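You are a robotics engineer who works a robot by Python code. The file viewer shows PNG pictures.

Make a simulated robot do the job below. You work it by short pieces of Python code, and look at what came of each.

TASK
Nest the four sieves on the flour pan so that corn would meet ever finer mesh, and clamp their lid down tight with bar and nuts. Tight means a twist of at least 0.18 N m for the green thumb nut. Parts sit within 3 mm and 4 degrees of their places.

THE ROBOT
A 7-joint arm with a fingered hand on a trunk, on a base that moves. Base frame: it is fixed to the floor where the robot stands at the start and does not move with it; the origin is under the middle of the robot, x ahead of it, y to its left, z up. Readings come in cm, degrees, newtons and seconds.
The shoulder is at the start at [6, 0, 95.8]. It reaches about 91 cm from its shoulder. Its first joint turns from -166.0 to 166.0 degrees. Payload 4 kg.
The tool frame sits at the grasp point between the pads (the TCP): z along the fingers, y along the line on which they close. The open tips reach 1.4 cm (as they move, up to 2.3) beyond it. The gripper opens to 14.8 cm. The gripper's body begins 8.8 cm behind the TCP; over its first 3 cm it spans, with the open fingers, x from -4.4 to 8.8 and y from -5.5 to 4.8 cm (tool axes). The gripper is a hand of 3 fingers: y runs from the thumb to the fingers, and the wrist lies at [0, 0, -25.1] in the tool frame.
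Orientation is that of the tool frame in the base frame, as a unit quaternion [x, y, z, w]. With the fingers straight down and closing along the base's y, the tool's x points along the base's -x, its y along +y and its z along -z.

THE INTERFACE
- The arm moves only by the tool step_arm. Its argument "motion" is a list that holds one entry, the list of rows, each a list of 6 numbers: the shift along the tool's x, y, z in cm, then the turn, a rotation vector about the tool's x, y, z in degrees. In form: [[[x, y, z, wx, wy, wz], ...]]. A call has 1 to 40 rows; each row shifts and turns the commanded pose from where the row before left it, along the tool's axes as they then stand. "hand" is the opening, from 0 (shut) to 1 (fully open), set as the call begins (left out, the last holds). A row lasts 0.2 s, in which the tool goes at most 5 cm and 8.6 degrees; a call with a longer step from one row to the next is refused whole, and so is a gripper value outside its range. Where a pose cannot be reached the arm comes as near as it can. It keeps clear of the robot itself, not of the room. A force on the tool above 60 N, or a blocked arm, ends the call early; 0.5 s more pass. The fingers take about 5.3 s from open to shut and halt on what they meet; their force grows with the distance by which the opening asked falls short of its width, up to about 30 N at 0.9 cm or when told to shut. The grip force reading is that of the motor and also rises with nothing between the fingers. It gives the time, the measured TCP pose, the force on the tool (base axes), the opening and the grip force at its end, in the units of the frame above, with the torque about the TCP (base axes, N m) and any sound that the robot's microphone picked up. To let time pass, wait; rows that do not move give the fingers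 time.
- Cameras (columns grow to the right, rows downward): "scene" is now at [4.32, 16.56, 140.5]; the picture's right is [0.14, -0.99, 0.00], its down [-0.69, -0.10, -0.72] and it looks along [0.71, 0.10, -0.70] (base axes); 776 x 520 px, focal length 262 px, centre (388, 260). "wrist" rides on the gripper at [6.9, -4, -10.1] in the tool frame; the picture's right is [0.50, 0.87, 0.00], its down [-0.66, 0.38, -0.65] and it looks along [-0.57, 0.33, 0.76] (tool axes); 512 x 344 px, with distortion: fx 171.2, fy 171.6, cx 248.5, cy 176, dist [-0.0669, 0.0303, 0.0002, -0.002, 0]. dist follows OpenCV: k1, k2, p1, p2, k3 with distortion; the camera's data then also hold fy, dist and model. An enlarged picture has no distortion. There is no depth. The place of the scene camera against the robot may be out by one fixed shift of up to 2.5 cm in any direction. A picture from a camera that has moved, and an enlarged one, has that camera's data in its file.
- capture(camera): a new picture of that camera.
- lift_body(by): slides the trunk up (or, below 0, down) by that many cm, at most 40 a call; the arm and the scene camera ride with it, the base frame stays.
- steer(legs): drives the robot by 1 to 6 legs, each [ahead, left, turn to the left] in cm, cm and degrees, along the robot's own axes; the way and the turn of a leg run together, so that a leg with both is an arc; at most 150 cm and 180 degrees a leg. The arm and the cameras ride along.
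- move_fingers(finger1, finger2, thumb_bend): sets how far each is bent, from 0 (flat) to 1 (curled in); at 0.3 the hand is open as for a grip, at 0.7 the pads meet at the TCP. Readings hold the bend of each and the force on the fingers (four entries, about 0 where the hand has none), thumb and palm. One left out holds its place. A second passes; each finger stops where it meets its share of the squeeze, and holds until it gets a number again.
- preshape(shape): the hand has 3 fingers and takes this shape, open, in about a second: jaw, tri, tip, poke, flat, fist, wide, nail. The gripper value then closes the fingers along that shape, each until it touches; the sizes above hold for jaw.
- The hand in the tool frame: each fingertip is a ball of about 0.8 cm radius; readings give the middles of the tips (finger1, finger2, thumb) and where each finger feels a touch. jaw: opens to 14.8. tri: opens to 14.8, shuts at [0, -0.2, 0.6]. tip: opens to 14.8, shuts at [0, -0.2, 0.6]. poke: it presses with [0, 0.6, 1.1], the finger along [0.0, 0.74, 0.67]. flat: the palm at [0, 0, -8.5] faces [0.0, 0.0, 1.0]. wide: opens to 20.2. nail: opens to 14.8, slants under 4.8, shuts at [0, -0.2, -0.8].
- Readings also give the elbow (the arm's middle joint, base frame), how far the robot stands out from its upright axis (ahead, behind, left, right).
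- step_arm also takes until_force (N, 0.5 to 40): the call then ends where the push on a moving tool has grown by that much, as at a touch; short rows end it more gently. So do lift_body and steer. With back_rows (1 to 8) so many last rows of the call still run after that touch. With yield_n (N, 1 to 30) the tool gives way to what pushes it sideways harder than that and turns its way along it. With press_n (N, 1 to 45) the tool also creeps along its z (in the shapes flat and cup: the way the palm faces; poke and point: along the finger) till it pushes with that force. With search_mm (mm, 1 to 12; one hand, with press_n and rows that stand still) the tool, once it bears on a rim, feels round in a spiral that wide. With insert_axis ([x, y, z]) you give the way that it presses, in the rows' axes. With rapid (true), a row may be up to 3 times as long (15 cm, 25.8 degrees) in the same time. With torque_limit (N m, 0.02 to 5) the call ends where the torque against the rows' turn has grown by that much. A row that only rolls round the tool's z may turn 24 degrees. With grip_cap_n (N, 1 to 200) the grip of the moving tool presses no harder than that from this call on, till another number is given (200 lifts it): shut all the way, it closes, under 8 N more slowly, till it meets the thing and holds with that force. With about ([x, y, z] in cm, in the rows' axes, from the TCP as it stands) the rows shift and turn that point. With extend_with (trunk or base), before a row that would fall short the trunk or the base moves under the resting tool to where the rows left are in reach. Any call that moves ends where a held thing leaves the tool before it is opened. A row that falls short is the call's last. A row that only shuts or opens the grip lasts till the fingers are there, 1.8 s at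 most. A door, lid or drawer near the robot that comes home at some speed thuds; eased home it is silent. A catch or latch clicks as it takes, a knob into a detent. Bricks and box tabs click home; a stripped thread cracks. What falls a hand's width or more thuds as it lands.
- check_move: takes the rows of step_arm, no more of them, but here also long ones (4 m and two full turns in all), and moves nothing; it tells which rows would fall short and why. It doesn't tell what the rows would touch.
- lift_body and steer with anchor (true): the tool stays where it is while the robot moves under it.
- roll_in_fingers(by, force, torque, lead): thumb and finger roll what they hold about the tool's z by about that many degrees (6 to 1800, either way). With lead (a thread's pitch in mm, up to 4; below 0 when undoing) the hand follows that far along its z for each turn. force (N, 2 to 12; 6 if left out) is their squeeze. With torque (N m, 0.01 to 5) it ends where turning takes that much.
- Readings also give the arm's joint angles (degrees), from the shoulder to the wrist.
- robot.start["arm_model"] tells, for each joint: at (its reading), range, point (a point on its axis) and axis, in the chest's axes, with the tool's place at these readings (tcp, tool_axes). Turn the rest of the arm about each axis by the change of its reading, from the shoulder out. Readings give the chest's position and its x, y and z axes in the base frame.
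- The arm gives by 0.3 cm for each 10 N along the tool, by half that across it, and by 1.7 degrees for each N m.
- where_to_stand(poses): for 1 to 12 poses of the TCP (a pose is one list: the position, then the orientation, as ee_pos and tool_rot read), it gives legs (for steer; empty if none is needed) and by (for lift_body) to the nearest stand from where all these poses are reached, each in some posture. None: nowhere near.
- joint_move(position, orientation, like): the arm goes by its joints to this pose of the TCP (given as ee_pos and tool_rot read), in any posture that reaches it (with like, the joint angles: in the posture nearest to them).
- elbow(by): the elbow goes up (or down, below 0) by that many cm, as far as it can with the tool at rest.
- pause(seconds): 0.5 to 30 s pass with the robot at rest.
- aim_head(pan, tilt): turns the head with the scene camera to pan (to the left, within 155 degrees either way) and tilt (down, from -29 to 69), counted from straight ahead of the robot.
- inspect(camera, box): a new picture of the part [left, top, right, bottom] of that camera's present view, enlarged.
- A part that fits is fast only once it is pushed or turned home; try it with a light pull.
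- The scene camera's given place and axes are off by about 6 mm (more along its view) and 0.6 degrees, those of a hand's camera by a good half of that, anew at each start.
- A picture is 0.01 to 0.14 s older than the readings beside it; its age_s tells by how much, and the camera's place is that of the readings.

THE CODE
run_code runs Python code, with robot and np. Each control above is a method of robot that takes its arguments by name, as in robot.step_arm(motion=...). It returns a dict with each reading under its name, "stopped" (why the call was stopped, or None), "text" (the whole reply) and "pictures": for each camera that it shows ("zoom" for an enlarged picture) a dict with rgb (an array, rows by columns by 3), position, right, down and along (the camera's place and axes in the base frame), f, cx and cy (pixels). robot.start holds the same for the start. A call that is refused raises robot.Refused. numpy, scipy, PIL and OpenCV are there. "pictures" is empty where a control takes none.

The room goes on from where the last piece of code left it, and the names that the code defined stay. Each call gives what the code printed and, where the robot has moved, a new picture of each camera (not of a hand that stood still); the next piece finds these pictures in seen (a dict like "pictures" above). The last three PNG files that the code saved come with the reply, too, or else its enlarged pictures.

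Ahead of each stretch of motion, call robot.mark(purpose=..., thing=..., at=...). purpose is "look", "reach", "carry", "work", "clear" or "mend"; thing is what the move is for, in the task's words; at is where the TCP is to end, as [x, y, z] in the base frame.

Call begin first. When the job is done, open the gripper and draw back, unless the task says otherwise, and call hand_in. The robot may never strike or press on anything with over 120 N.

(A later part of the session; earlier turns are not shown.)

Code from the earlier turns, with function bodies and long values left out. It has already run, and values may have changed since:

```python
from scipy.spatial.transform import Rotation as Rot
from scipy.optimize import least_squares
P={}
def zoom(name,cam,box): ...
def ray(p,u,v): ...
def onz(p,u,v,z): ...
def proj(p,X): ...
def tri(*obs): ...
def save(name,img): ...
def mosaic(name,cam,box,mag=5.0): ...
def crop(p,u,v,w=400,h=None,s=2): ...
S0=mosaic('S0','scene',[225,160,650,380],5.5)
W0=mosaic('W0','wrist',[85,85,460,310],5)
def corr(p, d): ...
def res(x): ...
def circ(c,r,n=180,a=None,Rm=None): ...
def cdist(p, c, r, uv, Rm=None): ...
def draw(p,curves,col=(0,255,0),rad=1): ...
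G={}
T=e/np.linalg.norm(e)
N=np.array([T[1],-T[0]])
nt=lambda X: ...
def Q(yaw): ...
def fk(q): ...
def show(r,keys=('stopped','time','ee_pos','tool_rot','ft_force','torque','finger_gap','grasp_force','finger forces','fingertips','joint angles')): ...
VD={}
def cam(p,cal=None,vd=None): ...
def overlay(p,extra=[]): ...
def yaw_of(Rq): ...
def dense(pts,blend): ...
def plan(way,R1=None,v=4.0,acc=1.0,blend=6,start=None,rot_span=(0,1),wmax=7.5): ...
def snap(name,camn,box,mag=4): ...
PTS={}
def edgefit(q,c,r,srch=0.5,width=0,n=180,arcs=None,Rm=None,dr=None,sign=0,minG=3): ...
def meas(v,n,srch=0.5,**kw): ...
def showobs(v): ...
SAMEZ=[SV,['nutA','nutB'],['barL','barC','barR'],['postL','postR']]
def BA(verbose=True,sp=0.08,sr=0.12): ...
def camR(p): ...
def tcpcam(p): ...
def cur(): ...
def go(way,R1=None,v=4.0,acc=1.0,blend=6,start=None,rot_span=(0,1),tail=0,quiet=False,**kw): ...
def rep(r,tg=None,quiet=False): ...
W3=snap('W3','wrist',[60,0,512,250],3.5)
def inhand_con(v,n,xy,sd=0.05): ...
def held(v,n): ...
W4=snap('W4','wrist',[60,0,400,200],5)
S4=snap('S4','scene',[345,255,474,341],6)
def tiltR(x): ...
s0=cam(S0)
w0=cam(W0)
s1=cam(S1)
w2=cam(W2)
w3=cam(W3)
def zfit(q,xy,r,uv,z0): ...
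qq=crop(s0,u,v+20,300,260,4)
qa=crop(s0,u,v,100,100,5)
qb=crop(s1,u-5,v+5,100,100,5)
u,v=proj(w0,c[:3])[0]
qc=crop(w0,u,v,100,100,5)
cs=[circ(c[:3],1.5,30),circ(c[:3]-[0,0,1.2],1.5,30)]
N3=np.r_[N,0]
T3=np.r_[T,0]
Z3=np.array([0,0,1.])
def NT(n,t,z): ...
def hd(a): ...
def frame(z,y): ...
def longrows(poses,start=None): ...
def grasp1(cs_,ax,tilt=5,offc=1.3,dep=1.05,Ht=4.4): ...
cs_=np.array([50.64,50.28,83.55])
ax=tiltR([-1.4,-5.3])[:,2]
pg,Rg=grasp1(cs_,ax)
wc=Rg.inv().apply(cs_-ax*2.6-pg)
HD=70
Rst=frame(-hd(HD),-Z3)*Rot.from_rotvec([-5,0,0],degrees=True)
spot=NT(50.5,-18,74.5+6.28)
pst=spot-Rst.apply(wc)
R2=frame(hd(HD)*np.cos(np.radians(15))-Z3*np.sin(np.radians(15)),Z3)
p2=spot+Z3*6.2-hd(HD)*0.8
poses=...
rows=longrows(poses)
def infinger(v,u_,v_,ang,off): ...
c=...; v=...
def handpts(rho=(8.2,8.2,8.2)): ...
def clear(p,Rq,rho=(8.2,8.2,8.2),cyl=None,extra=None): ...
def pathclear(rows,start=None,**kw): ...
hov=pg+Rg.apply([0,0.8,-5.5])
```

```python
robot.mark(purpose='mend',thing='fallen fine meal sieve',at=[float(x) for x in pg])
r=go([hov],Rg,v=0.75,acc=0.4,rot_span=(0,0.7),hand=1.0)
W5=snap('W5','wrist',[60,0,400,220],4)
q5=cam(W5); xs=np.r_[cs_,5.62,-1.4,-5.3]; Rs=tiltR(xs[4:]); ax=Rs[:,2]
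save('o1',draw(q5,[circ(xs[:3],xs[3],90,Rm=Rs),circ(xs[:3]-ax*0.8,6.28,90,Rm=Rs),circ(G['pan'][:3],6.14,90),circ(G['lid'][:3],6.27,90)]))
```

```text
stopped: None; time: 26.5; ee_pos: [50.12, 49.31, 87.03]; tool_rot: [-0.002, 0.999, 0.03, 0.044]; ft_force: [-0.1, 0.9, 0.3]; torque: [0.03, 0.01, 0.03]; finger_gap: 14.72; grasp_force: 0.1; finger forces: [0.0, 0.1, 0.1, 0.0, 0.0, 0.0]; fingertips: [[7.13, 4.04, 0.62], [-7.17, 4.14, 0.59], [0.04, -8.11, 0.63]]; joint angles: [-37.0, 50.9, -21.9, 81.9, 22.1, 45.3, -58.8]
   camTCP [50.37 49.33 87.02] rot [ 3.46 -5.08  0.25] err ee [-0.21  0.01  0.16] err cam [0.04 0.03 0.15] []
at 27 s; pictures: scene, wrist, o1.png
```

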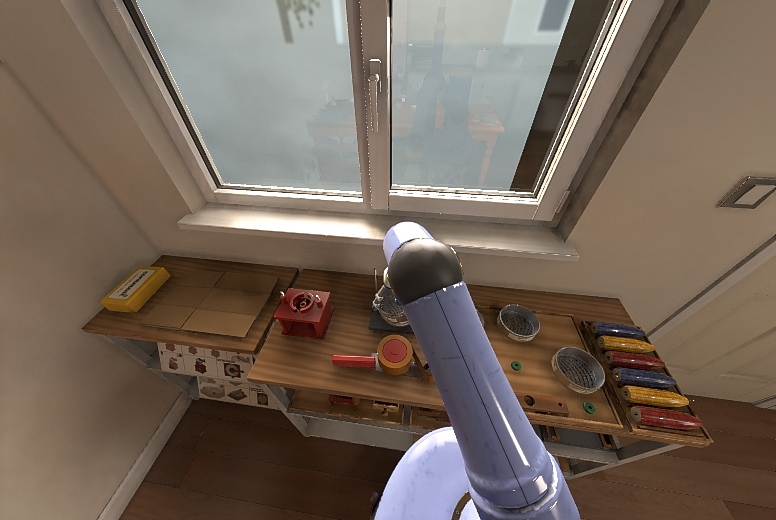

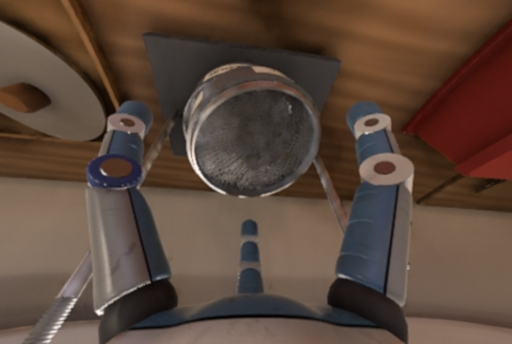

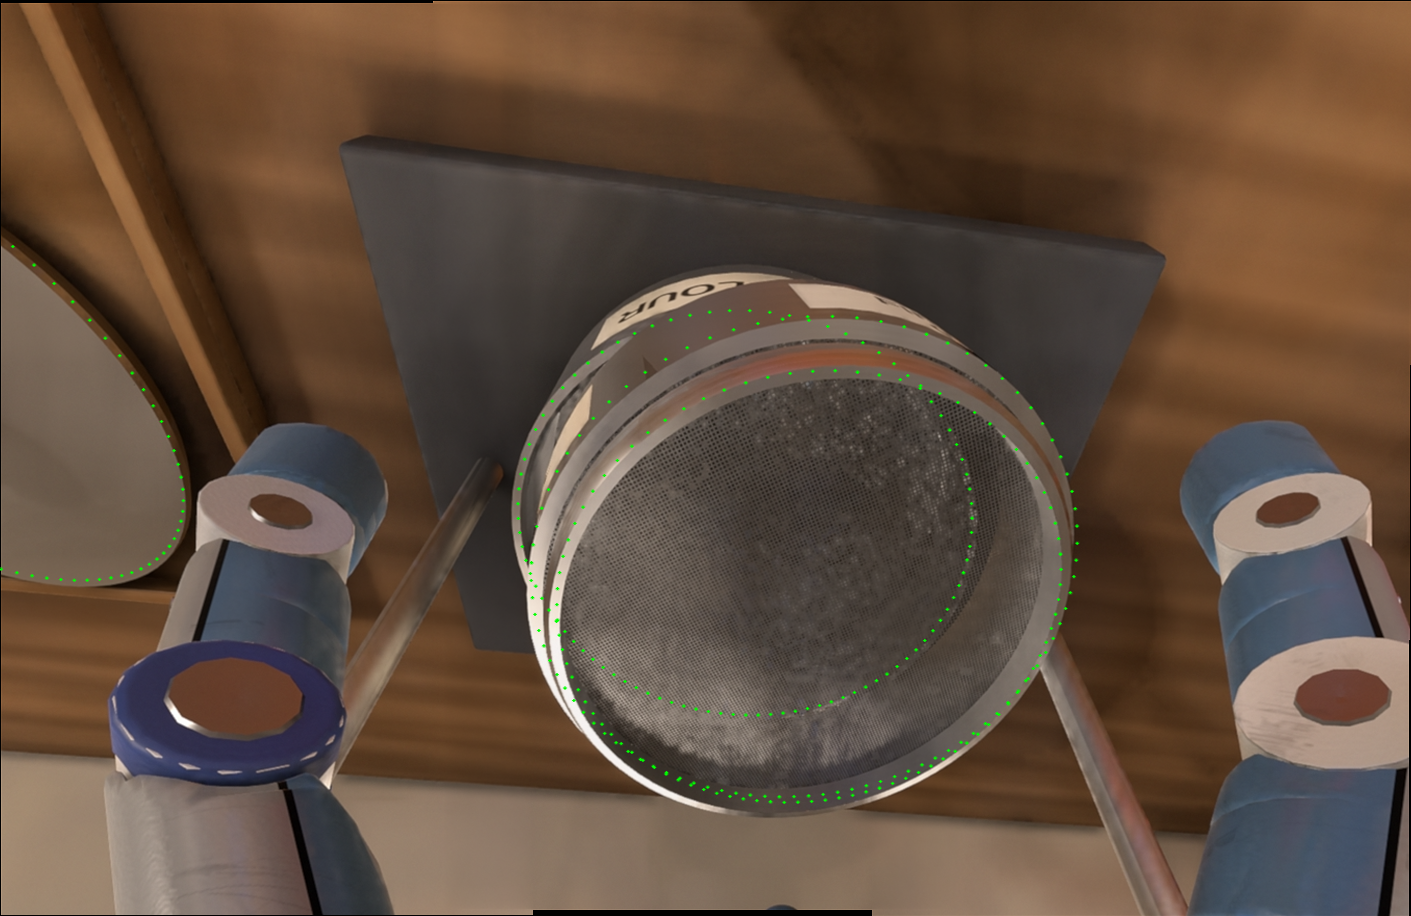

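```python
print(meas('W5','pan',0.12,arcs=[(255,320)]))
PTS[('W5','stFL')]=(1165,261); PTS[('W5','stFR')]=(341,149); PTS[('W4','stFL')]=(1297,225); PTS[('W4','stFR')]=(713,224); PTS[('S1','stFL')]=(83,433); PTS[('S1','stFR')]=(433,469); PTS[('S0','stFL')]=(275,902); PTS[('S0','stFR')]=(661,813)
G['stFL']=np.array([41.17,55.24,75.22,0.1]); G['stFR']=np.r_[onz(q5,341,149,75.22),0.1]; SAMEZ.append(['stFL','stFR'])
BA(False); q5=cam(W5); q4=cam(W4); s4=cam(S4,vd=VD['S1']); print(VD['W5'],G['pan'],G['stFL'],G['stFR'])
m5=np.array([(555,612),(617,462),(835,372),(760,814),(622,757),(900,792)],float)
o=least_squares(lambda x:np.r_[cdist(q5,x[:3],x[3],m5,tiltR(x[4:])),(x-xs)/[.1,.1,.2,.02,1,1]],xs); xs=o.x; print(xs)
for it in range(3):
    Rs=tiltR(xs[4:]); ob=[(q,edgefit(q,xs[:3],xs[3],0.1,0.26,Rm=Rs)) for q in(s4,q4,q5)]
    o=least_squares(lambda x:np.concatenate([cdist(q,x[:3],x[3],a,tiltR(x[4:])) for q,a in ob]),xs,loss='cauchy',f_scale=0.7); xs=o.x; print(xs,[len(a) for q,a in ob],np.sqrt(np.mean(o.fun**2)))
Rs=tiltR(xs[4:]); ax=Rs[:,2]
sh=np.array([(845,316),(700,350),(590,425),(527,600),(1000,372)],float); sk=np.array([(845,340),(700,378),(600,455),(544,590)],float)
o=least_squares(lambda h:cdist(q5,xs[:3]-ax*h,6.28,sh,Rs),[0.8]); h=o.x[0]; print('skirt',h,o.fun)
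o=least_squares(lambda r_:cdist(q5,xs[:3]-ax*h,r_[0],sk,Rs),[5.9]); print('skirt r',o.x,o.fun)
cs=[circ(xs[:3],xs[3],90,Rm=Rs),circ(xs[:3]-ax*h,6.28,90,Rm=Rs),circ(xs[:3]-ax*(h+3.55),6.28,90,Rm=Rs)]
save('o1',np.hstack([draw(crop(q5,790,540,620,620,1.5),cs),draw(crop(s4,330,270,310,310,3),cs)]))
```

```text
21
cost 117.2 odo [-0.18  0.15 -0.13]
scene [-0.68  0.08  1.66  0.24 -0.24  0.34  0.22] +- [0.13 0.15 0.19 0.1  0.11 0.1  0.14]
wrist [-0.18 -0.42  0.07  0.23  0.07  0.12  0.23] +- [0.03 0.12 0.15 0.07 0.07 0.08 0.14]
bad {('W5', 'pan'): np.float64(1.0), ('S0', 'postL'): np.float64(1.1), ('S0', 'postR'): np.float64(0.9), ('S1', 'postL'): np.float64(1.3), ('W4', 'postL'): np.float64(1.0), ('W5', 'stFL'): np.float64(1.1), ('S1', 'stFL'): np.float64(1.6), ('S0', 'stFL'): np.float64(1.3), ('S0', 'stFR'): np.float64(2.1)}
[-0.08 -0.03 -0.13 -0.09 -0.06 -0.  ] [52.07 49.25 79.36  6.15] [41.25 55.33 75.21  0.1 ] [49.31 37.13 75.2   0.1 ]
[50.56 50.26 83.68  5.63 -0.82 -7.34]
[50.48 50.3  83.83  5.68 -4.71 -7.38] [139, 156, 77] 3.2755660891871896
[50.46 50.32 83.82  5.69 -5.71 -7.67] [171, 154, 144] 0.6881821774444248
[50.47 50.32 83.82  5.69 -5.7  -7.62] [168, 155, 147] 0.6464122671394753
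skirt 0.9890979301020812 [ 1.72 -3.02  2.14 -0.91  2.37]
skirt r [5.88] [ 3.32 -3.46 -1.39  1.79]
at 27 s; pictures: o1.png
```

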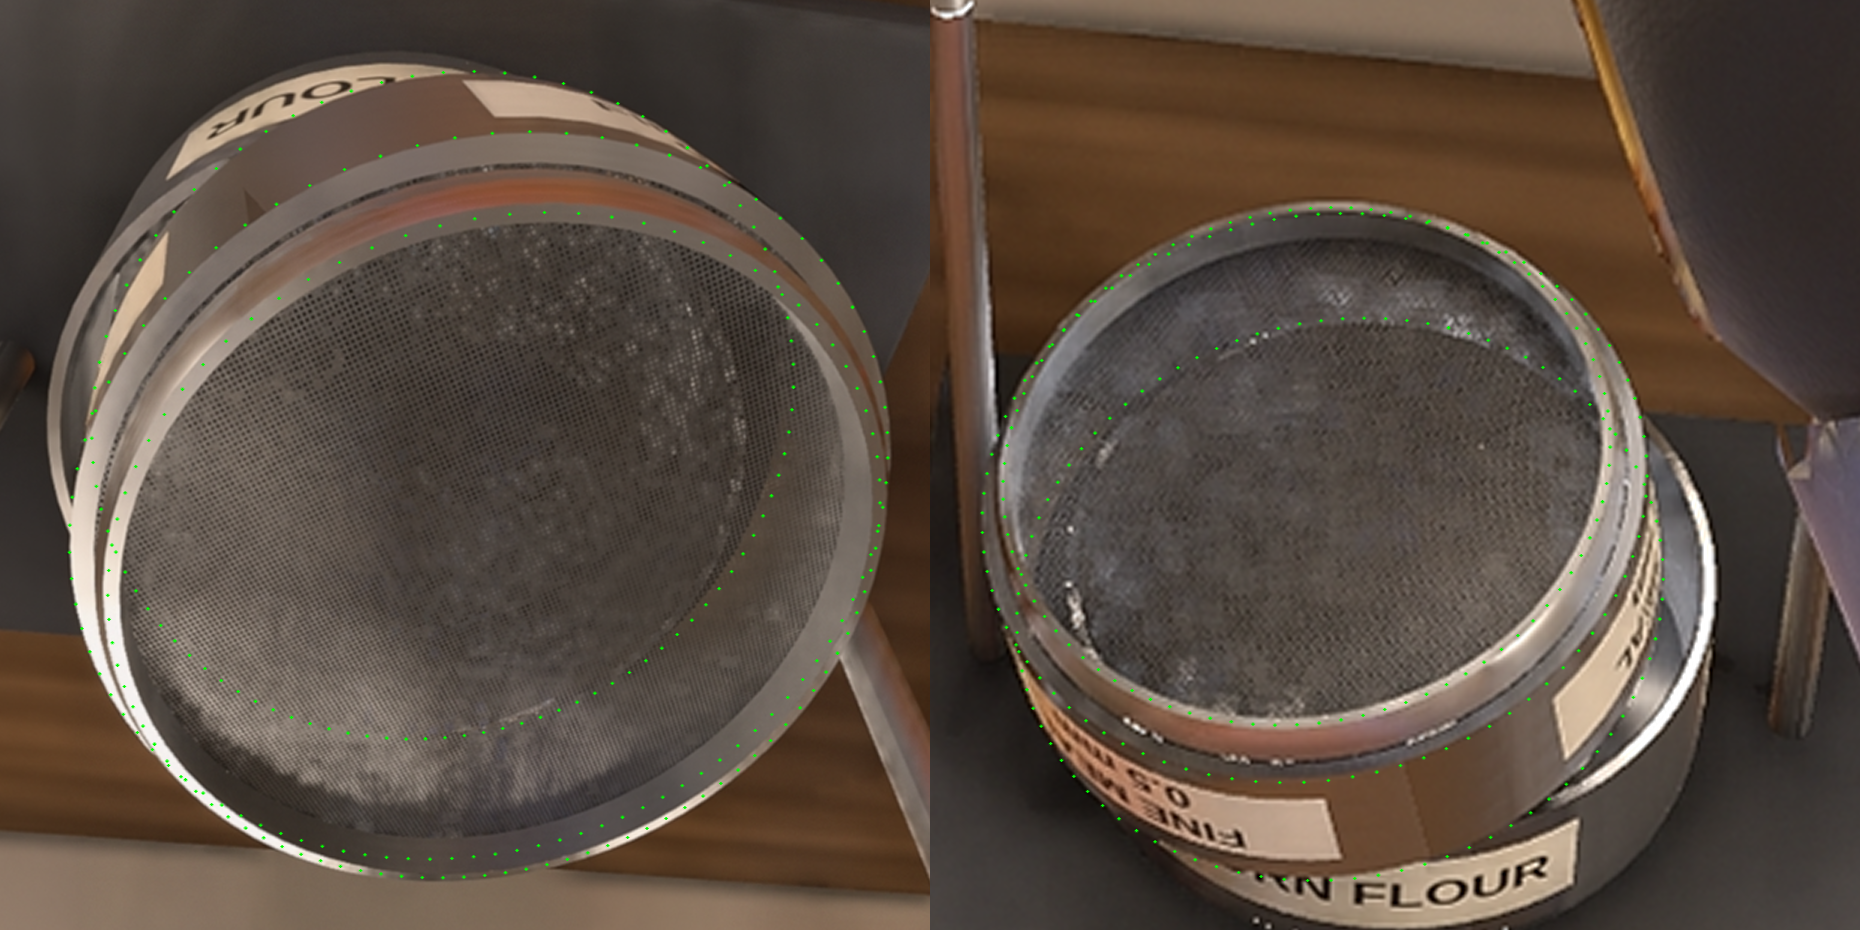

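```python
cs_=xs[:3].copy(); ax=tiltR(xs[4:])[:,2]
pg,Rg=grasp1(cs_,ax,tilt=5,offc=1.2,dep=0.85,Ht=4.55); pg=pg-VD['W5'][:3]
print(pg,yaw_of(Rg),clear(pg,Rg),'tips',pg+Rg.apply([[7.07,4.09,.65],[-7.1,4.09,.65],[0,-8.28,.65],[0,-5.7,.65]]))
r=go([pg+Rg.apply([0,0.4,-3]),pg],Rg,v=1.0,acc=0.5,blend=1.5,rot_span=(0,0.6),until_force=4)
if not r['stopped']:
    r=robot.step_arm(motion=[[[0]*6]*4],hand=0.0,grip_cap_n=12); rep(r)
```

```text
[50.87 48.83 81.53] [-0.68 -7.64 -0.05] {'postL': 2.2, 'postR': 3.2} tips [[43.96 52.91 79.9 ]
 [58.   52.91 81.78]
 [50.95 40.54 80.98]
 [50.95 43.12 80.95]]
stopped: None; time: 29.4; ee_pos: [50.66, 48.75, 81.36]; tool_rot: [0.0, 0.998, -0.005, 0.067]; ft_force: [-0.1, -0.2, 0.1]; torque: [0.0, -0.01, -0.02]; finger_gap: 14.72; grasp_force: 0.2; finger forces: [0.1, 0.2, 0.0, 0.0, 0.0, 0.0]; fingertips: [[7.13, 4.04, 0.62], [-7.17, 4.14, 0.59], [0.04, -8.11, 0.63]]; joint angles: [-38.8, 58.1, -22.9, 80.0, 20.2, 41.2, -55.1]
   camTCP [50.67 48.66 81.49] rot [-0.49 -7.66 -0.02] err ee [-0.21 -0.08 -0.17] err cam [-0.2  -0.17 -0.04] []
stopped: None; time: 32.3; ee_pos: [50.74, 48.9, 81.48]; tool_rot: [0.0, 0.998, -0.004, 0.067]; ft_force: [1.9, 5.6, 1.2]; torque: [-0.02, 0.06, -0.01]; finger_gap: 12.7; grasp_force: 11.8; finger forces: [10.6, 12.2, 0.1, 0.0, 1.8, 0.1]; fingertips: [[6.23, 3.4, 0.69], [-6.44, 3.51, 0.74], [0.05, -5.95, 0.83]]; joint angles: [-38.7, 58.2, -22.9, 79.5, 20.2, 41.5, -55.1]
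   camTCP [50.74 49.01 81.58] rot [-0.38 -7.56 -0.06] ['mean force: [0.48, 2.44, 0.47]', 'touch: [[5.7, 3.21, 0.7], [-5.95, 3.3, -1.65], [-0.01, -5.26, 0.89]]']
at 32 s; pictures: scene, wrist
```

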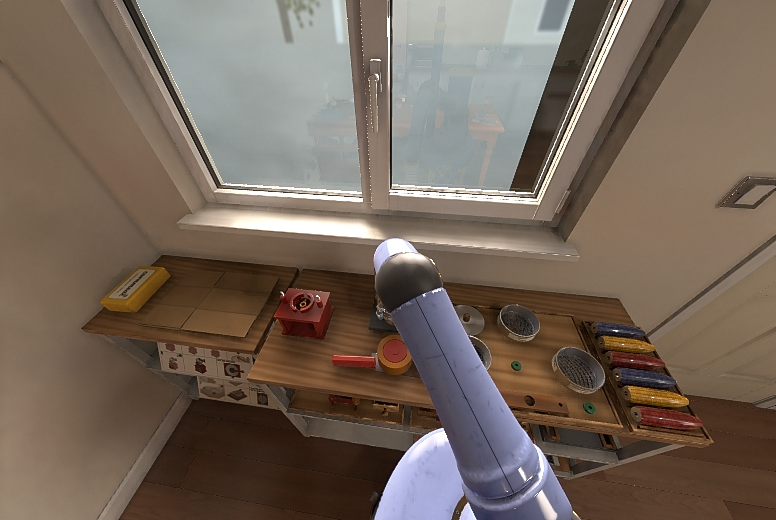

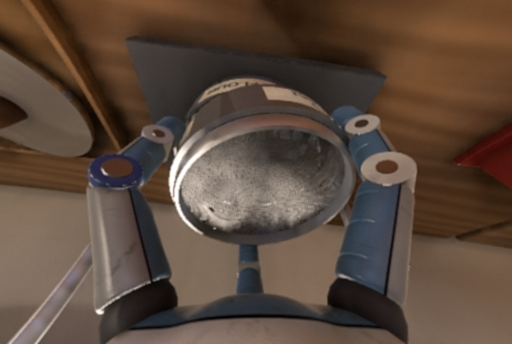

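```python
def toolcam(p):
    q=cam(p,vd=np.zeros(6)); pt,Rt=tcpcam(p); q=dict(q); q['position']=Rt.inv().apply(q['position']-pt)
    for k in('right','down','along'): q[k]=Rt.inv().apply(q[k])
    return q
def fitring(q,x0,rad,width,srch=(0.5,0.2,0.1,0.1),arcs=None):
    x=np.array(x0,float)
    for s_ in srch:
        a=edgefit(q,x[:3],rad,s_,width,Rm=tiltR(x[3:]),arcs=arcs)
        o=least_squares(lambda y:np.r_[cdist(q,y[:3],rad,a,tiltR(y[3:])),(y-x)/[1,1,1,5,5]],x,loss='cauchy',f_scale=0.7); x=o.x
    return x,len(a),np.sqrt(np.mean(o.fun**2))
W6=snap('W6','wrist',[130,70,400,260],3)
p0,R0=cur()
r=go([p0+[0.25,0.1,1.0],p0+[0.6,-0.3,2.4]],v=0.6,acc=0.3,blend=1)
W7=snap('W7','wrist',[130,70,400,260],3)
r=robot.pause(seconds=2); rep(r)
W8=snap('W8','wrist',[130,70,400,260],3)
save('o1',np.hstack([W6['rgb'],W7['rgb']])); save('o2',np.hstack([W8['rgb'],(np.abs(W8['rgb'].astype(int)-W7['rgb'])*3).clip(0,255)]))
```

```text
stopped: None; time: 34.0; ee_pos: [51.22, 48.43, 84.0]; tool_rot: [0.0, 0.998, -0.005, 0.067]; ft_force: [-0.7, -0.2, -1.3]; torque: [-0.01, -0.02, 0.03]; finger_gap: 12.64; grasp_force: 12.0; finger forces: [10.4, 10.1, 0.0, 0.0, 2.8, 0.1]; fingertips: [[6.3, 3.21, 0.67], [-6.31, 3.32, 0.66], [0.04, -6.09, 0.71]]; joint angles: [-38.3, 55.6, -23.4, 79.7, 19.1, 43.7, -55.3]
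   camTCP [51.38 48.53 83.86] rot [-0.6  -7.55 -0.09] err ee [-0.12 -0.28  0.02] err cam [ 0.03 -0.18 -0.13] ['touch: [[5.67, 3.0, 0.73], [-5.82, 3.09, 0.7], [0.02, -5.5, 0.86]]']
stopped: None; time: 36.0; ee_pos: [51.22, 48.45, 84.02]; tool_rot: [0.0, 0.998, -0.005, 0.067]; ft_force: [-0.7, 0.2, -2.1]; torque: [-0.01, 0.03, 0.02]; finger_gap: 12.67; grasp_force: 12.4; finger forces: [10.3, 10.6, 0.1, 0.1, 2.4, 0.1]; fingertips: [[6.22, 3.2, 0.71], [-6.38, 3.26, 0.68], [0.04, -6.09, 0.71]]; joint angles: [-38.3, 55.6, -23.4, 79.7, 19.1, 43.8, -55.3]
   camTCP [51.39 48.55 83.87] rot [-0.6  -7.56 -0.09] ['mean force: [0.14, 0.01, -1.77]', 'touch: [[5.71, 3.11, 0.68], [-5.78, 3.1, 0.62], [-0.03, -5.47, 0.78]]']
at 36 s; pictures: scene, wrist, o1.png, o2.png
```

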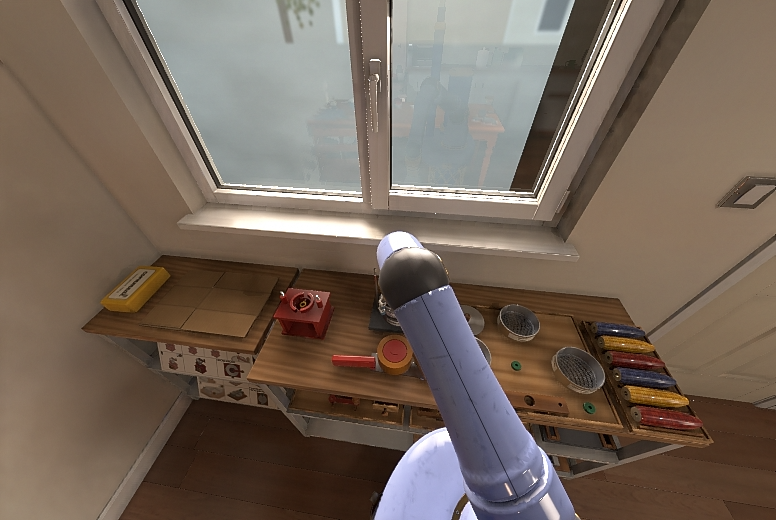

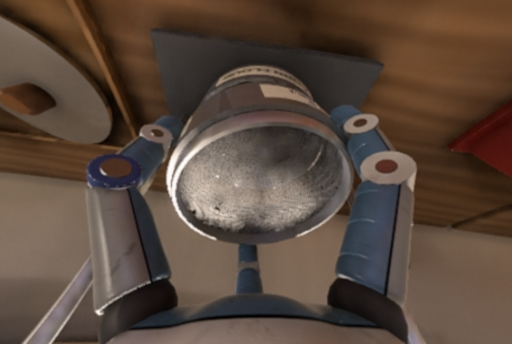

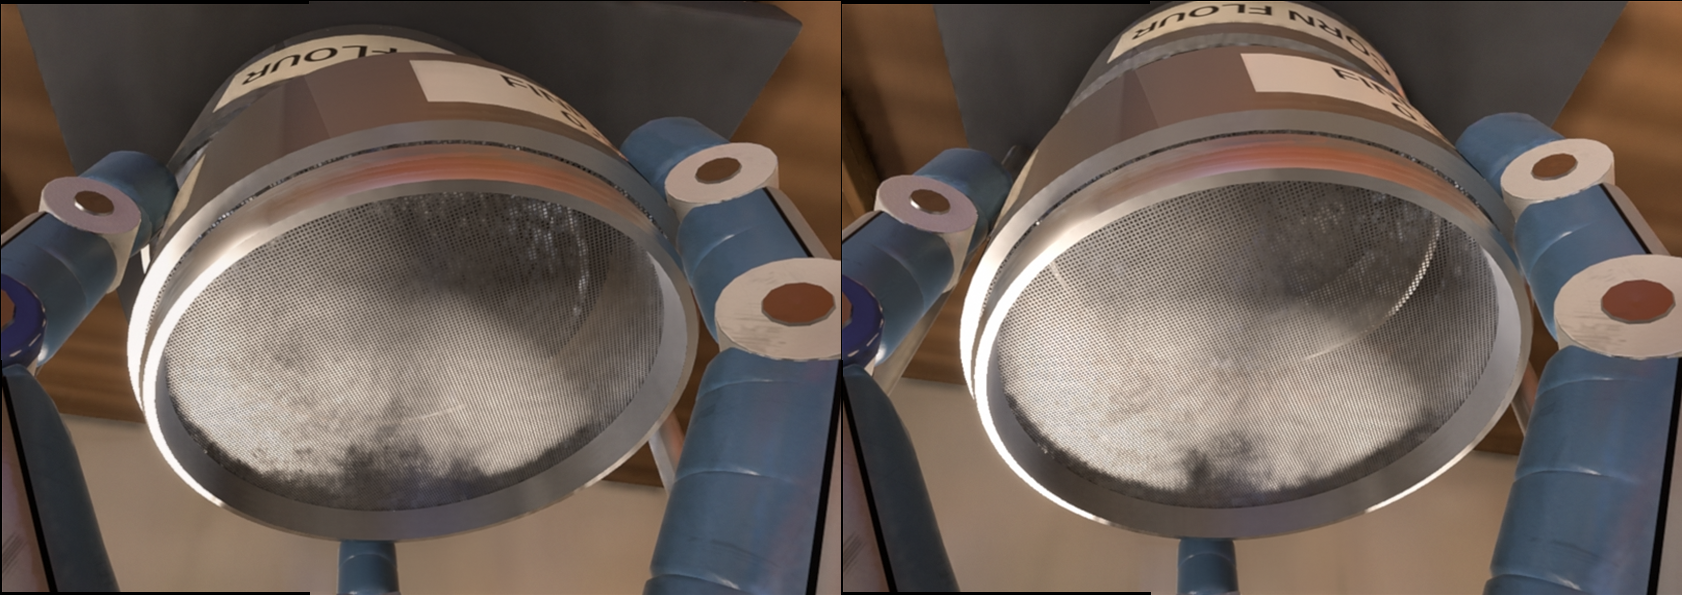

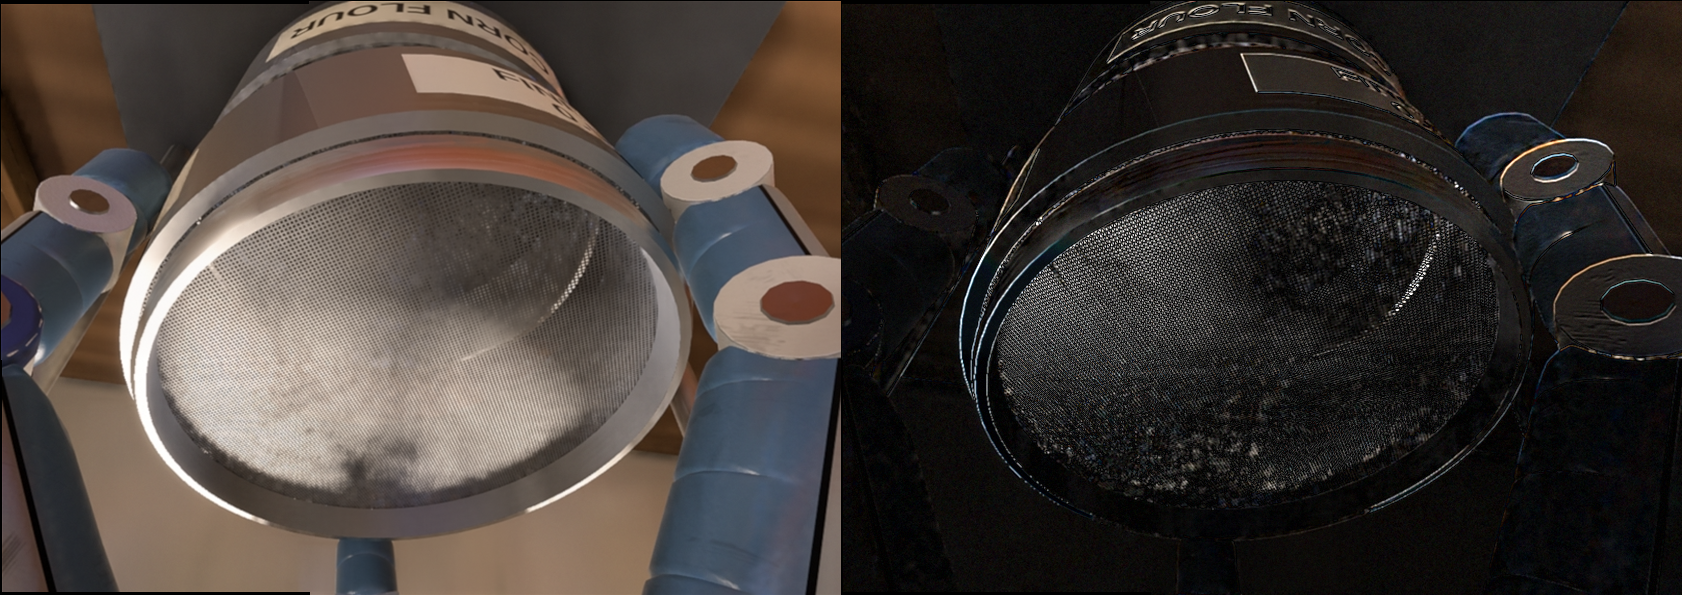

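```python
tq=toolcam(W8)
m=np.array([(141,370),(240,240),(440,176),(600,212),(672,320),(560,478),(400,535),(230,505)],float)
o=least_squares(lambda y:cdist(tq,y[:3],5.69,m,tiltR(y[3:])),[0,0.9,-2.2,5,0]); print(o.x)
xh,n_,e_=fitring(tq,o.x,5.69,0.26,srch=(0.15,0.1,0.1)); print(xh,n_,e_)
def ringpts(c,Rm,hs,r_=6.0,rad=0.3): return np.vstack([np.c_[circ(c+Rm[:,2]*h,r_,48,Rm=Rm),np.full(48,rad)] for h in hs])
ext=ringpts(xh[:3],tiltR(xh[3:]),(1.0,2.7,4.3))
p0,R0=cur(); wc=xh[:3]+tiltR(xh[3:])[:,2]*2.78; cw=p0+R0.apply(wc); print('wall centre',wc,nt(cw),cw[2],'posts',nt(G['postL']),nt(G['postR']))
tm=nt((G['postL']+G['postR'])/2)[1]; dv=p0-cw
way=[NT(64.5,tm,86)+dv,NT(57,tm-0.2,88)+dv,NT(53,19,89)+dv]
print(pathclear(plan(way,v=1.5,acc=0.4,blend=3),rho=(7,7,6),extra=ext),clear(p0,R0,rho=(7,7,6),extra=ext),clear(way[0],R0,rho=(7,7,6),extra=ext))
```

```text
[-0.15  1.07 -2.16  6.42 -0.98]
[-0.02  1.03 -2.39  4.15 -0.25] 150 0.40388053769254295
wall centre [-0.03  0.82  0.39] [66.68 25.32] 83.48227559910346 posts [67.01 33.01] [67.28 16.96]
{'postL': 0.9, 'postR': 1.5} {'postL': 0.8, 'postR': 1.5} {'postL': 1.6, 'postR': 1.6}
at 36 s; pictures: none, as the robot has not moved
```

```python
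def axdist(q,u,v):
    o,d=ray(q,u,v); pt,Rt=tcpcam(W0); o=Rt.inv().apply(o-pt); d=Rt.inv().apply(d)
    k=-(o[:2]@d[:2])/(d[:2]@d[:2]); X=o+k*d; return np.array([np.hypot(*X[:2]),X[2],np.degrees(np.arctan2(X[1],X[0]))])
s0r=cam(S0,vd=np.zeros(6))
for uv in[(1882,505),(1897,460),(1930,410),(1990,372),(2050,345),(2055,310),(2115,237),(2113,200),(2135,120),(2190,45)]: print(uv,axdist(s0r,*uv))
pz=dict(robot.start['pictures']['scene']); pz['cam']='scene'; pz=cam(pz,vd=np.zeros(6))
for uv in[(630,155),(640,135),(665,120),(700,119)]: print(uv,axdist(pz,*uv))
```

```text
(1882, 505) [  3.87  -8.23 124.39]
(1897, 460) [  4.15  -9.82 124.02]
(1930, 410) [  4.11 -11.66 124.08]
(1990, 372) [  3.38 -13.3  125.05]
(2050, 345) [  2.57 -14.55 126.14]
(2055, 310) [  2.91 -15.49 125.68]
(2115, 237) [  2.7  -17.72 125.97]
(2113, 200) [  3.16 -18.57 125.35]
(2135, 120) [  3.67 -20.5  124.67]
(2190, 45) [  3.54 -22.36 124.84]
(630, 155) [  3.67 -23.96 124.66]
(640, 135) [  3.9  -26.19 124.36]
(665, 120) [  2.65 -27.98 126.03]
(700, 119) [  0.15 -28.55 129.37]
at 36 s; pictures: none, as the robot has not moved
```

```python
def handpts(rho=(8.2,8.2,8.2)):
    L=[]
    for a,r_ in zip((30,150,-90),rho):
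        k=(8.2-r_)/7.2; e=np.array([np.cos(np.radians(a)),np.sin(np.radians(a)),0])
        J=[(3.8,-8.5),(6.7-2.9*max(k,0)**1.5,-4.65+0.9*k),(7.8-5.5*k,-1.45+0.8*k),(r_,0.65)]
        for (r0,z0),(r1,z1),rad in zip(J[:-1],J[1:],(1.25,1.15,0.95)):
            for t in np.linspace(0,1,6): L.append(np.r_[e*(r0+(r1-r0)*t)+[0,0,z0+(z1-z0)*t],rad])
    for z in np.arange(-13.4,-8.4,1.2):
        for a in np.radians(np.arange(0,360,15)): L.append([4.5*np.cos(a),4.5*np.sin(a),z,0.3])
    for z in np.arange(-25,-13,1.0): L.append([0,0,z,4.0 if z<-20 else 3.2])
    for t in np.linspace(0,1,4): L.append([6.9+1.2*t,-4-0.7*t,-10.3-1.6*t,1.7])
    return np.array(L)
CYL={n:(G[n][:2],6.3,78.95) for n in('crack','grits','coarse')}
CYL.update({'nutA':(G['nutA'][:2],1.4,75.95),'nutB':(G['nutB'][:2],1.4,75.95),'knob':(G['lid'][:2],1.2,78.1),'postR':(G['postR'][:2],.42,96.8),'postL':(G['postL'][:2],.42,96.8)})
for i,t in enumerate(np.linspace(0,1,9)): CYL['bar%d'%i]=(G['barL'][:2]*(1-t)+G['barR'][:2]*t,2.1,76.45)
Rsh=Rot.from_matrix(tiltR(xh[3:]))
def standpose(n,t,HD,Rsh=Rsh,wc=wc):
    Rst=frame(-hd(HD),-Z3)*Rsh.inv(); return NT(n,t,74.38+6.28)-Rst.apply(wc),Rst
out=[]
for HD in(55,60,65,70,75):
    for n in(50,50.5,51,51.5,52):
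        for t in(-19,-18.5,-18,-17.5):
            p_,R_=standpose(n,t,HD); c=clear(p_,R_,rho=(8.2,8.2,8.2),cyl=CYL,extra=ext); out.append((min(c.values()),HD,n,t,{k:v for k,v in c.items() if v<1.6}))
for o_ in sorted(out,key=lambda x:-x[0])[:12]: print(o_)
```

```text
(0.4, 55, 51, -17.5, {'crack': 1.2, 'grits': 0.5, 'coarse': 0.6, 'knob': 1.2, 'bar3': 0.9, 'bar4': 0.4, 'bar5': 0.8})
(0.3, 65, 51.5, -19, {'crack': 0.6, 'grits': 0.4, 'coarse': 0.4, 'bar4': 1.1, 'bar5': 0.3, 'bar6': 0.5, 'bar7': 1.5})
(0.3, 65, 51.5, -18.5, {'crack': 0.5, 'grits': 0.4, 'coarse': 0.9, 'bar4': 0.8, 'bar5': 0.3, 'bar6': 0.7})
(0.2, 55, 51, -18, {'crack': 1.5, 'grits': 0.5, 'coarse': 0.2, 'knob': 1.2, 'bar3': 1.1, 'bar4': 0.4, 'bar5': 0.6})
(0.2, 60, 51, -18.5, {'crack': 1.2, 'grits': 0.7, 'coarse': 0.2, 'bar4': 0.4, 'bar5': 0.2, 'bar6': 0.8})
(0.2, 60, 51, -18, {'crack': 0.7, 'grits': 0.7, 'coarse': 0.6, 'bar3': 1.3, 'bar4': 0.3, 'bar5': 0.2, 'bar6': 1.1})
(0.2, 60, 51, -17.5, {'crack': 0.3, 'grits': 0.7, 'coarse': 1.1, 'bar3': 0.9, 'bar4': 0.2, 'bar5': 0.3, 'bar6': 1.4})
(0.2, 60, 51.5, -18.5, {'crack': 1.4, 'grits': 0.2, 'coarse': 0.4, 'knob': 1.5, 'bar4': 0.8, 'bar5': 0.5, 'bar6': 1.1})
(0.2, 60, 51.5, -18, {'crack': 0.9, 'grits': 0.2, 'coarse': 0.8, 'bar4': 0.6, 'bar5': 0.6, 'bar6': 1.4})
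(0.2, 60, 51.5, -17.5, {'crack': 0.5, 'grits': 0.2, 'coarse': 1.3, 'nutA': 1.5, 'bar3': 1.3, 'bar4': 0.5, 'bar5': 0.7})
(0.2, 65, 51.5, -18, {'crack': 0.2, 'grits': 0.3, 'coarse': 1.3, 'bar4': 0.6, 'bar5': 0.3, 'bar6': 0.9})
(0.1, 55, 50.5, -17.5, {'crack': 0.9, 'grits': 1.0, 'coarse': 0.5, 'knob': 1.3, 'bar3': 0.5, 'bar4': 0.1, 'bar5': 0.4, 'bar6': 1.5})
at 36 s; pictures: none, as the robot has not moved
```

```python
# clearance with the off-centre grip
Rsh2=Rot.from_rotvec([4.5,0,0],degrees=True); wc2=np.array([0,3.0,0.55]); ext2=ringpts(wc2,Rsh2.as_matrix(),(-1.7,0,1.5))
out=[]
for HD in(65,70,75,80):
    for n in(51,52,53,54):
        for t in(-18.5,-18,-17.5,-17):
            p_,R_=standpose(n,t,HD,Rsh2,wc2); c=clear(p_,R_,rho=(9,9,6),cyl=CYL,extra=ext2); out.append((min(c.values()),HD,n,t,{k:v for k,v in c.items() if v<1.8}))
for o_ in sorted(out,key=lambda x:-x[0])[:6]: print(o_)
pb=np.array([50.74,49.25,81.6]); pg2=pb+R0.apply([0,-2.6,-0.2])
print(clear(pg2,R0,rho=(9.2,9.2,6)),pg2+R0.apply([0,-3.5,0.7]))
```

```text
(1.4, 75, 51, -18.5, {'crack': 1.4, 'grits': 1.4, 'coarse': 1.5, 'bar6': 1.7, 'bar7': 1.6})
(1.3, 65, 51, -17.5, {'crack': 1.6, 'grits': 1.3, 'coarse': 1.6, 'bar6': 1.6})
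(1.3, 70, 51, -18, {'crack': 1.4, 'grits': 1.3, 'coarse': 1.6, 'bar6': 1.5})
(1.2, 65, 51, -17, {'crack': 1.3, 'grits': 1.2, 'nutA': 1.5, 'bar5': 1.6, 'bar6': 1.7})
(1.2, 70, 51, -18.5, {'crack': 1.7, 'grits': 1.4, 'coarse': 1.2, 'bar6': 1.6, 'bar7': 1.7})
(1.2, 70, 51, -17.5, {'crack': 1.2, 'grits': 1.2, 'bar6': 1.5})
{'postL': 4.6, 'postR': 2.3} [50.79 43.15 81.17]
at 36 s; pictures: none, as the robot has not moved
```

```python
robot.mark(purpose='mend',thing='fallen fine meal sieve',at=[float(x) for x in pg2])
r=go([pb+[0.25,0,0.9],pb],v=0.5,acc=0.3,blend=1,until_force=3.5)
r=robot.move_fingers(finger1=0.24,finger2=0.24); rep(r); print(r['bend'])
W9=snap('W9','wrist',[100,20,420,260],3); save('o1',W9['rgb'])
```

```text
stopped: None; time: 37.7; ee_pos: [50.68, 49.12, 81.87]; tool_rot: [0.0, 0.998, -0.005, 0.067]; ft_force: [0.2, 0.1, -1.4]; torque: [0.0, 0.01, 0.04]; finger_gap: 12.67; grasp_force: 12.3; finger forces: [10.4, 10.4, 0.0, 0.1, 2.3, 0.0]; fingertips: [[6.22, 3.2, 0.71], [-6.38, 3.26, 0.68], [0.04, -6.09, 0.71]]; joint angles: [-38.7, 58.1, -22.6, 79.1, 19.4, 41.9, -54.4]
   camTCP [50.62 48.96 81.7 ] rot [-0.59 -7.64 -0.06] err ee [-0.06 -0.13  0.27] err cam [-0.12 -0.29  0.1 ] ['touch: [[5.62, 3.14, 0.66], [-5.78, 3.19, -1.68], [0.01, -5.36, 0.79]]']
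stopped: None; time: 38.9; ee_pos: [50.68, 49.12, 81.85]; tool_rot: [0.0, 0.998, -0.005, 0.067]; ft_force: [-1.2, 0.2, 0.1]; torque: [0.01, 0.03, 0.01]; finger_gap: 10.91; grasp_force: 0.4; finger forces: [0.0, 0.0, 0.0, 0.0, 0.3, 0.0]; fingertips: [[7.29, 4.05, 0.46], [-7.39, 3.96, 0.54], [0.04, -6.09, 0.71]]; joint angles: [-38.6, 58.1, -22.5, 79.2, 19.4, 41.8, -54.4]
   camTCP [50.62 48.96 81.68] rot [-0.54 -7.65 -0.06] ['mean force: [-0.02, -0.31, -0.43]']
[0.29, 0.28, 0.36]
at 39 s; pictures: scene, wrist, o1.png
```

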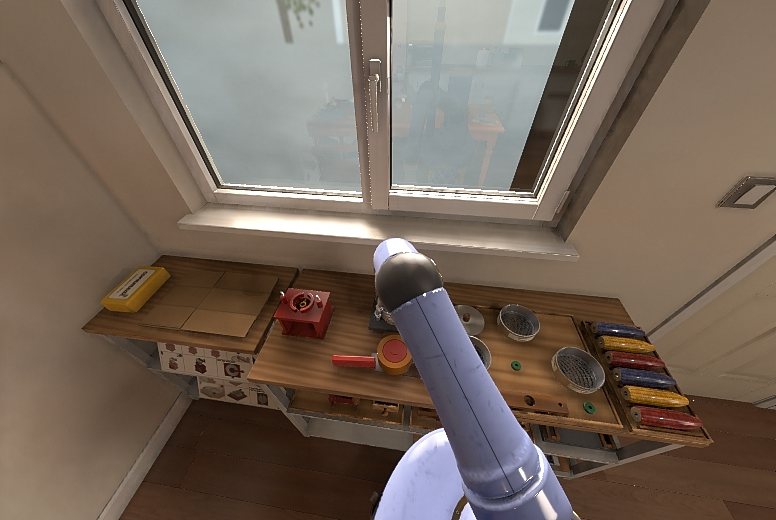

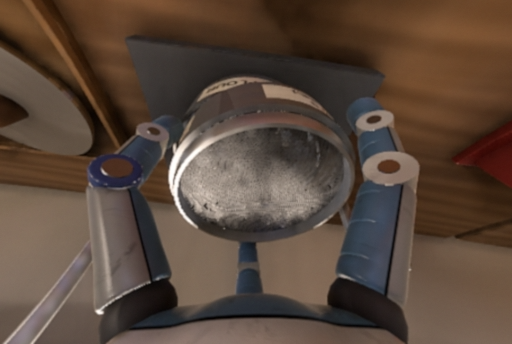

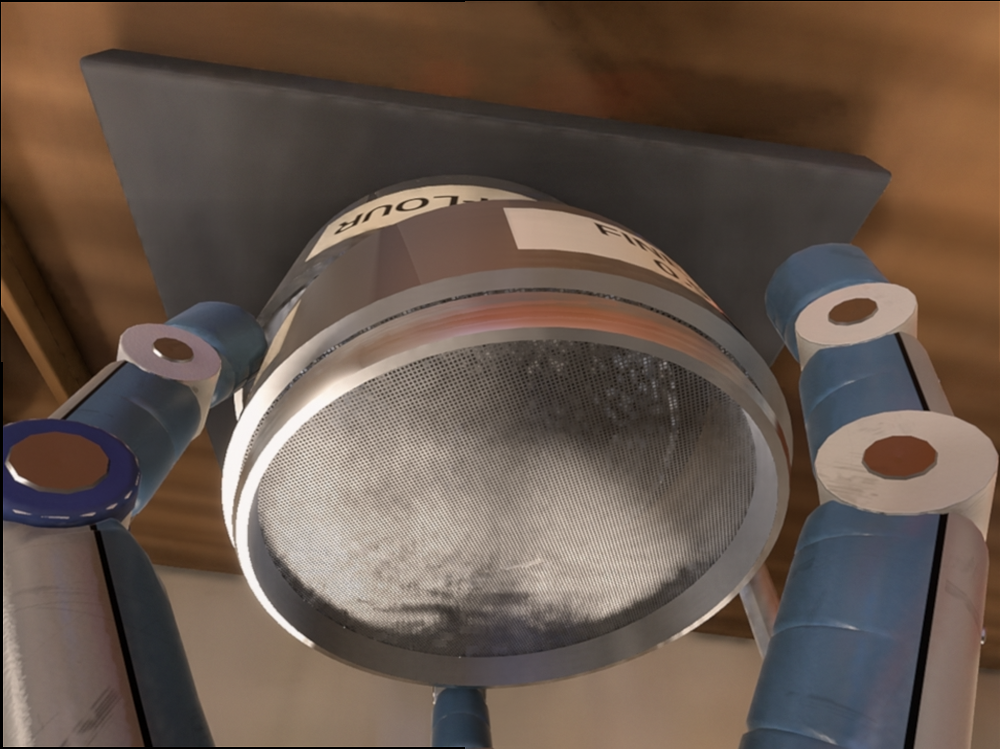

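```python
x9,n_,e_=fitring(toolcam(W9),xh,5.69,0.26,srch=(0.2,0.1,0.1)); print(x9,n_,e_)
wc=x9[:3]+tiltR(x9[3:])[:,2]*2.78; print(wc)
p0,R0=cur(); pg2=p0+R0.apply([wc[0],wc[1]-3.4,-0.12])
r=go([pg2],v=0.7,acc=0.35,until_force=4)
if not r['stopped']:
    r=robot.step_arm(motion=[[[0]*6]*10],hand=0.0,grip_cap_n=12); rep(r)
W10=snap('W10','wrist',[130,40,440,270],3); save('o1',W10['rgb'])
```

```text
[-0.05  1.1  -2.28  3.86  1.14] 147 0.3561435470996671
[0.01 0.91 0.49]
stopped: None; time: 40.7; ee_pos: [50.54, 46.62, 81.75]; tool_rot: [0.0, 0.998, -0.004, 0.067]; ft_force: [0.1, -0.9, -0.3]; torque: [-0.03, -0.01, 0.0]; finger_gap: 11.6; grasp_force: 0.0; finger forces: [0.0, 0.0, 0.0, 0.0, 0.0, 0.1]; fingertips: [[7.79, 4.47, 0.35], [-7.69, 4.54, 0.31], [0.04, -6.09, 0.71]]; joint angles: [-38.3, 55.7, -23.4, 84.7, 21.1, 39.0, -58.0]
   camTCP [50.77 46.71 81.79] rot [-0.51 -7.7  -0.12] err ee [-0.05  0.14 -0.07] err cam [ 0.18  0.23 -0.03] []
stopped: None; time: 42.8; ee_pos: [50.66, 46.71, 81.81]; tool_rot: [-0.001, 0.998, -0.003, 0.068]; ft_force: [-0.7, 2.2, 4.3]; torque: [0.21, 0.02, 0.06]; finger_gap: 13.3; grasp_force: 11.5; finger forces: [13.5, 13.2, 0.0, 0.0, 0.1, 0.0]; fingertips: [[6.78, 3.43, 0.64], [-6.8, 3.32, 0.7], [0.02, -5.9, 0.92]]; joint angles: [-38.4, 55.5, -23.5, 84.8, 21.1, 38.7, -58.0]
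   camTCP [50.73 46.78 81.93] rot [-0.49 -7.98  0.16] ['mean force: [-0.37, 1.23, 1.78]', 'touch: [[6.03, 3.43, -1.66], [-6.22, 3.39, -1.37], -]']
at 44 s; pictures: scene, wrist, o1.png
```

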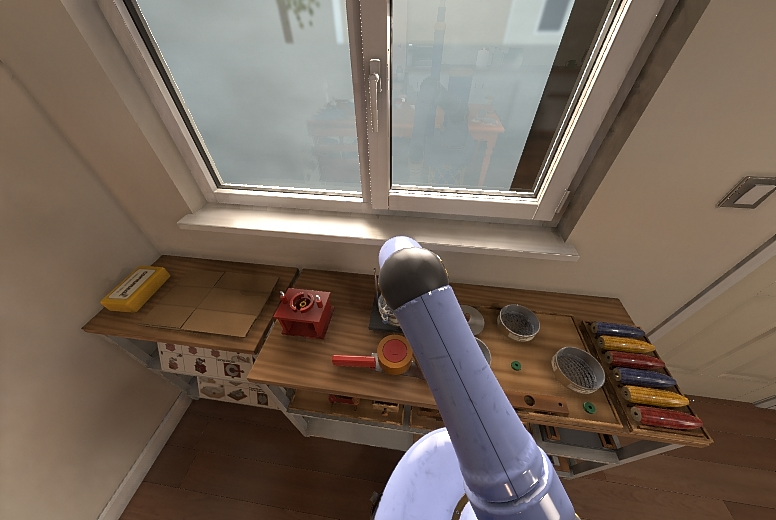

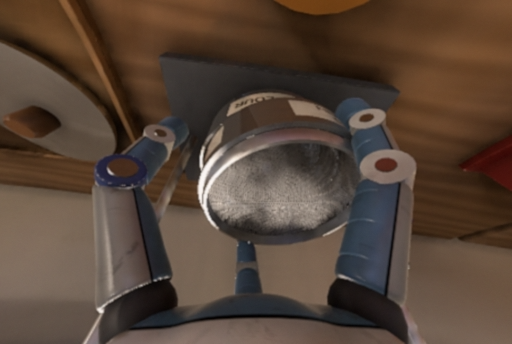

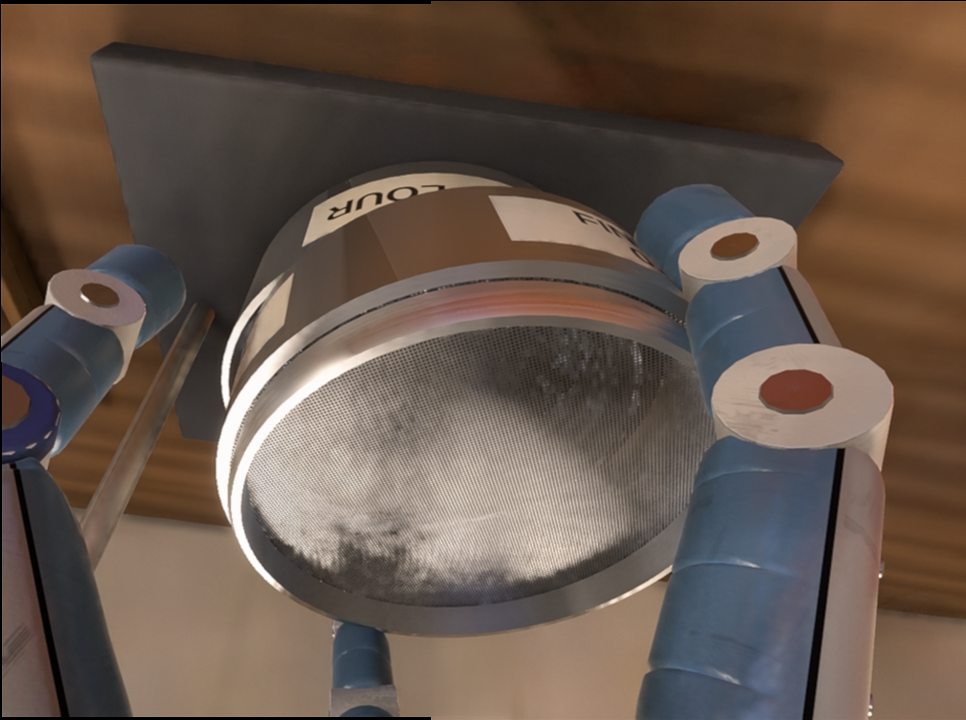

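```python
r=robot.move_fingers(thumb_bend=0.575); rep(r); print(r['bend'])
if r['finger forces'][4]<2.5:
    r=robot.pause(seconds=1.0); rep(r); print(r['bend'])
```

```text
stopped: None; time: 46.7; ee_pos: [50.69, 46.66, 81.8]; tool_rot: [-0.001, 0.998, -0.004, 0.068]; ft_force: [-0.1, 0.5, 2.4]; torque: [0.09, 0.05, 0.02]; finger_gap: 8.67; grasp_force: 7.6; finger forces: [6.6, 6.8, 0.0, 0.0, 1.6, 0.1]; fingertips: [[6.93, 3.41, 0.6], [-6.99, 3.41, 0.66], [0.03, -4.01, 0.84]]; joint angles: [-38.5, 55.6, -23.5, 84.8, 21.0, 38.8, -57.9]
   camTCP [50.73 46.83 81.95] rot [-0.51 -7.9   0.04] ['mean force: [-0.6, 1.77, 2.72]', 'touch: [[6.17, 3.41, -1.63], [-6.2, 3.46, -1.3], [0.04, -3.37, 0.93]]']
[0.32, 0.33, 0.39]
stopped: None; time: 47.7; ee_pos: [50.69, 46.66, 81.79]; tool_rot: [-0.001, 0.998, -0.004, 0.068]; ft_force: [-0.8, 1.5, 2.6]; torque: [0.06, -0.07, 0.02]; finger_gap: 8.67; grasp_force: 7.2; finger forces: [6.5, 6.8, 0.1, 0.0, 1.6, 0.1]; fingertips: [[6.93, 3.41, 0.6], [-6.99, 3.41, 0.66], [0.03, -4.01, 0.84]]; joint angles: [-38.5, 55.6, -23.6, 84.8, 21.0, 38.8, -57.9]
   camTCP [50.73 46.84 81.95] rot [-0.51 -7.91  0.03] ['mean force: [-0.08, 0.97, 2.82]', 'touch: [[6.17, 3.43, -1.71], [-6.21, 3.43, -1.27], [0.1, -3.24, 0.91]]']
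[0.32, 0.33, 0.4]
at 48 s; pictures: scene, wrist
```

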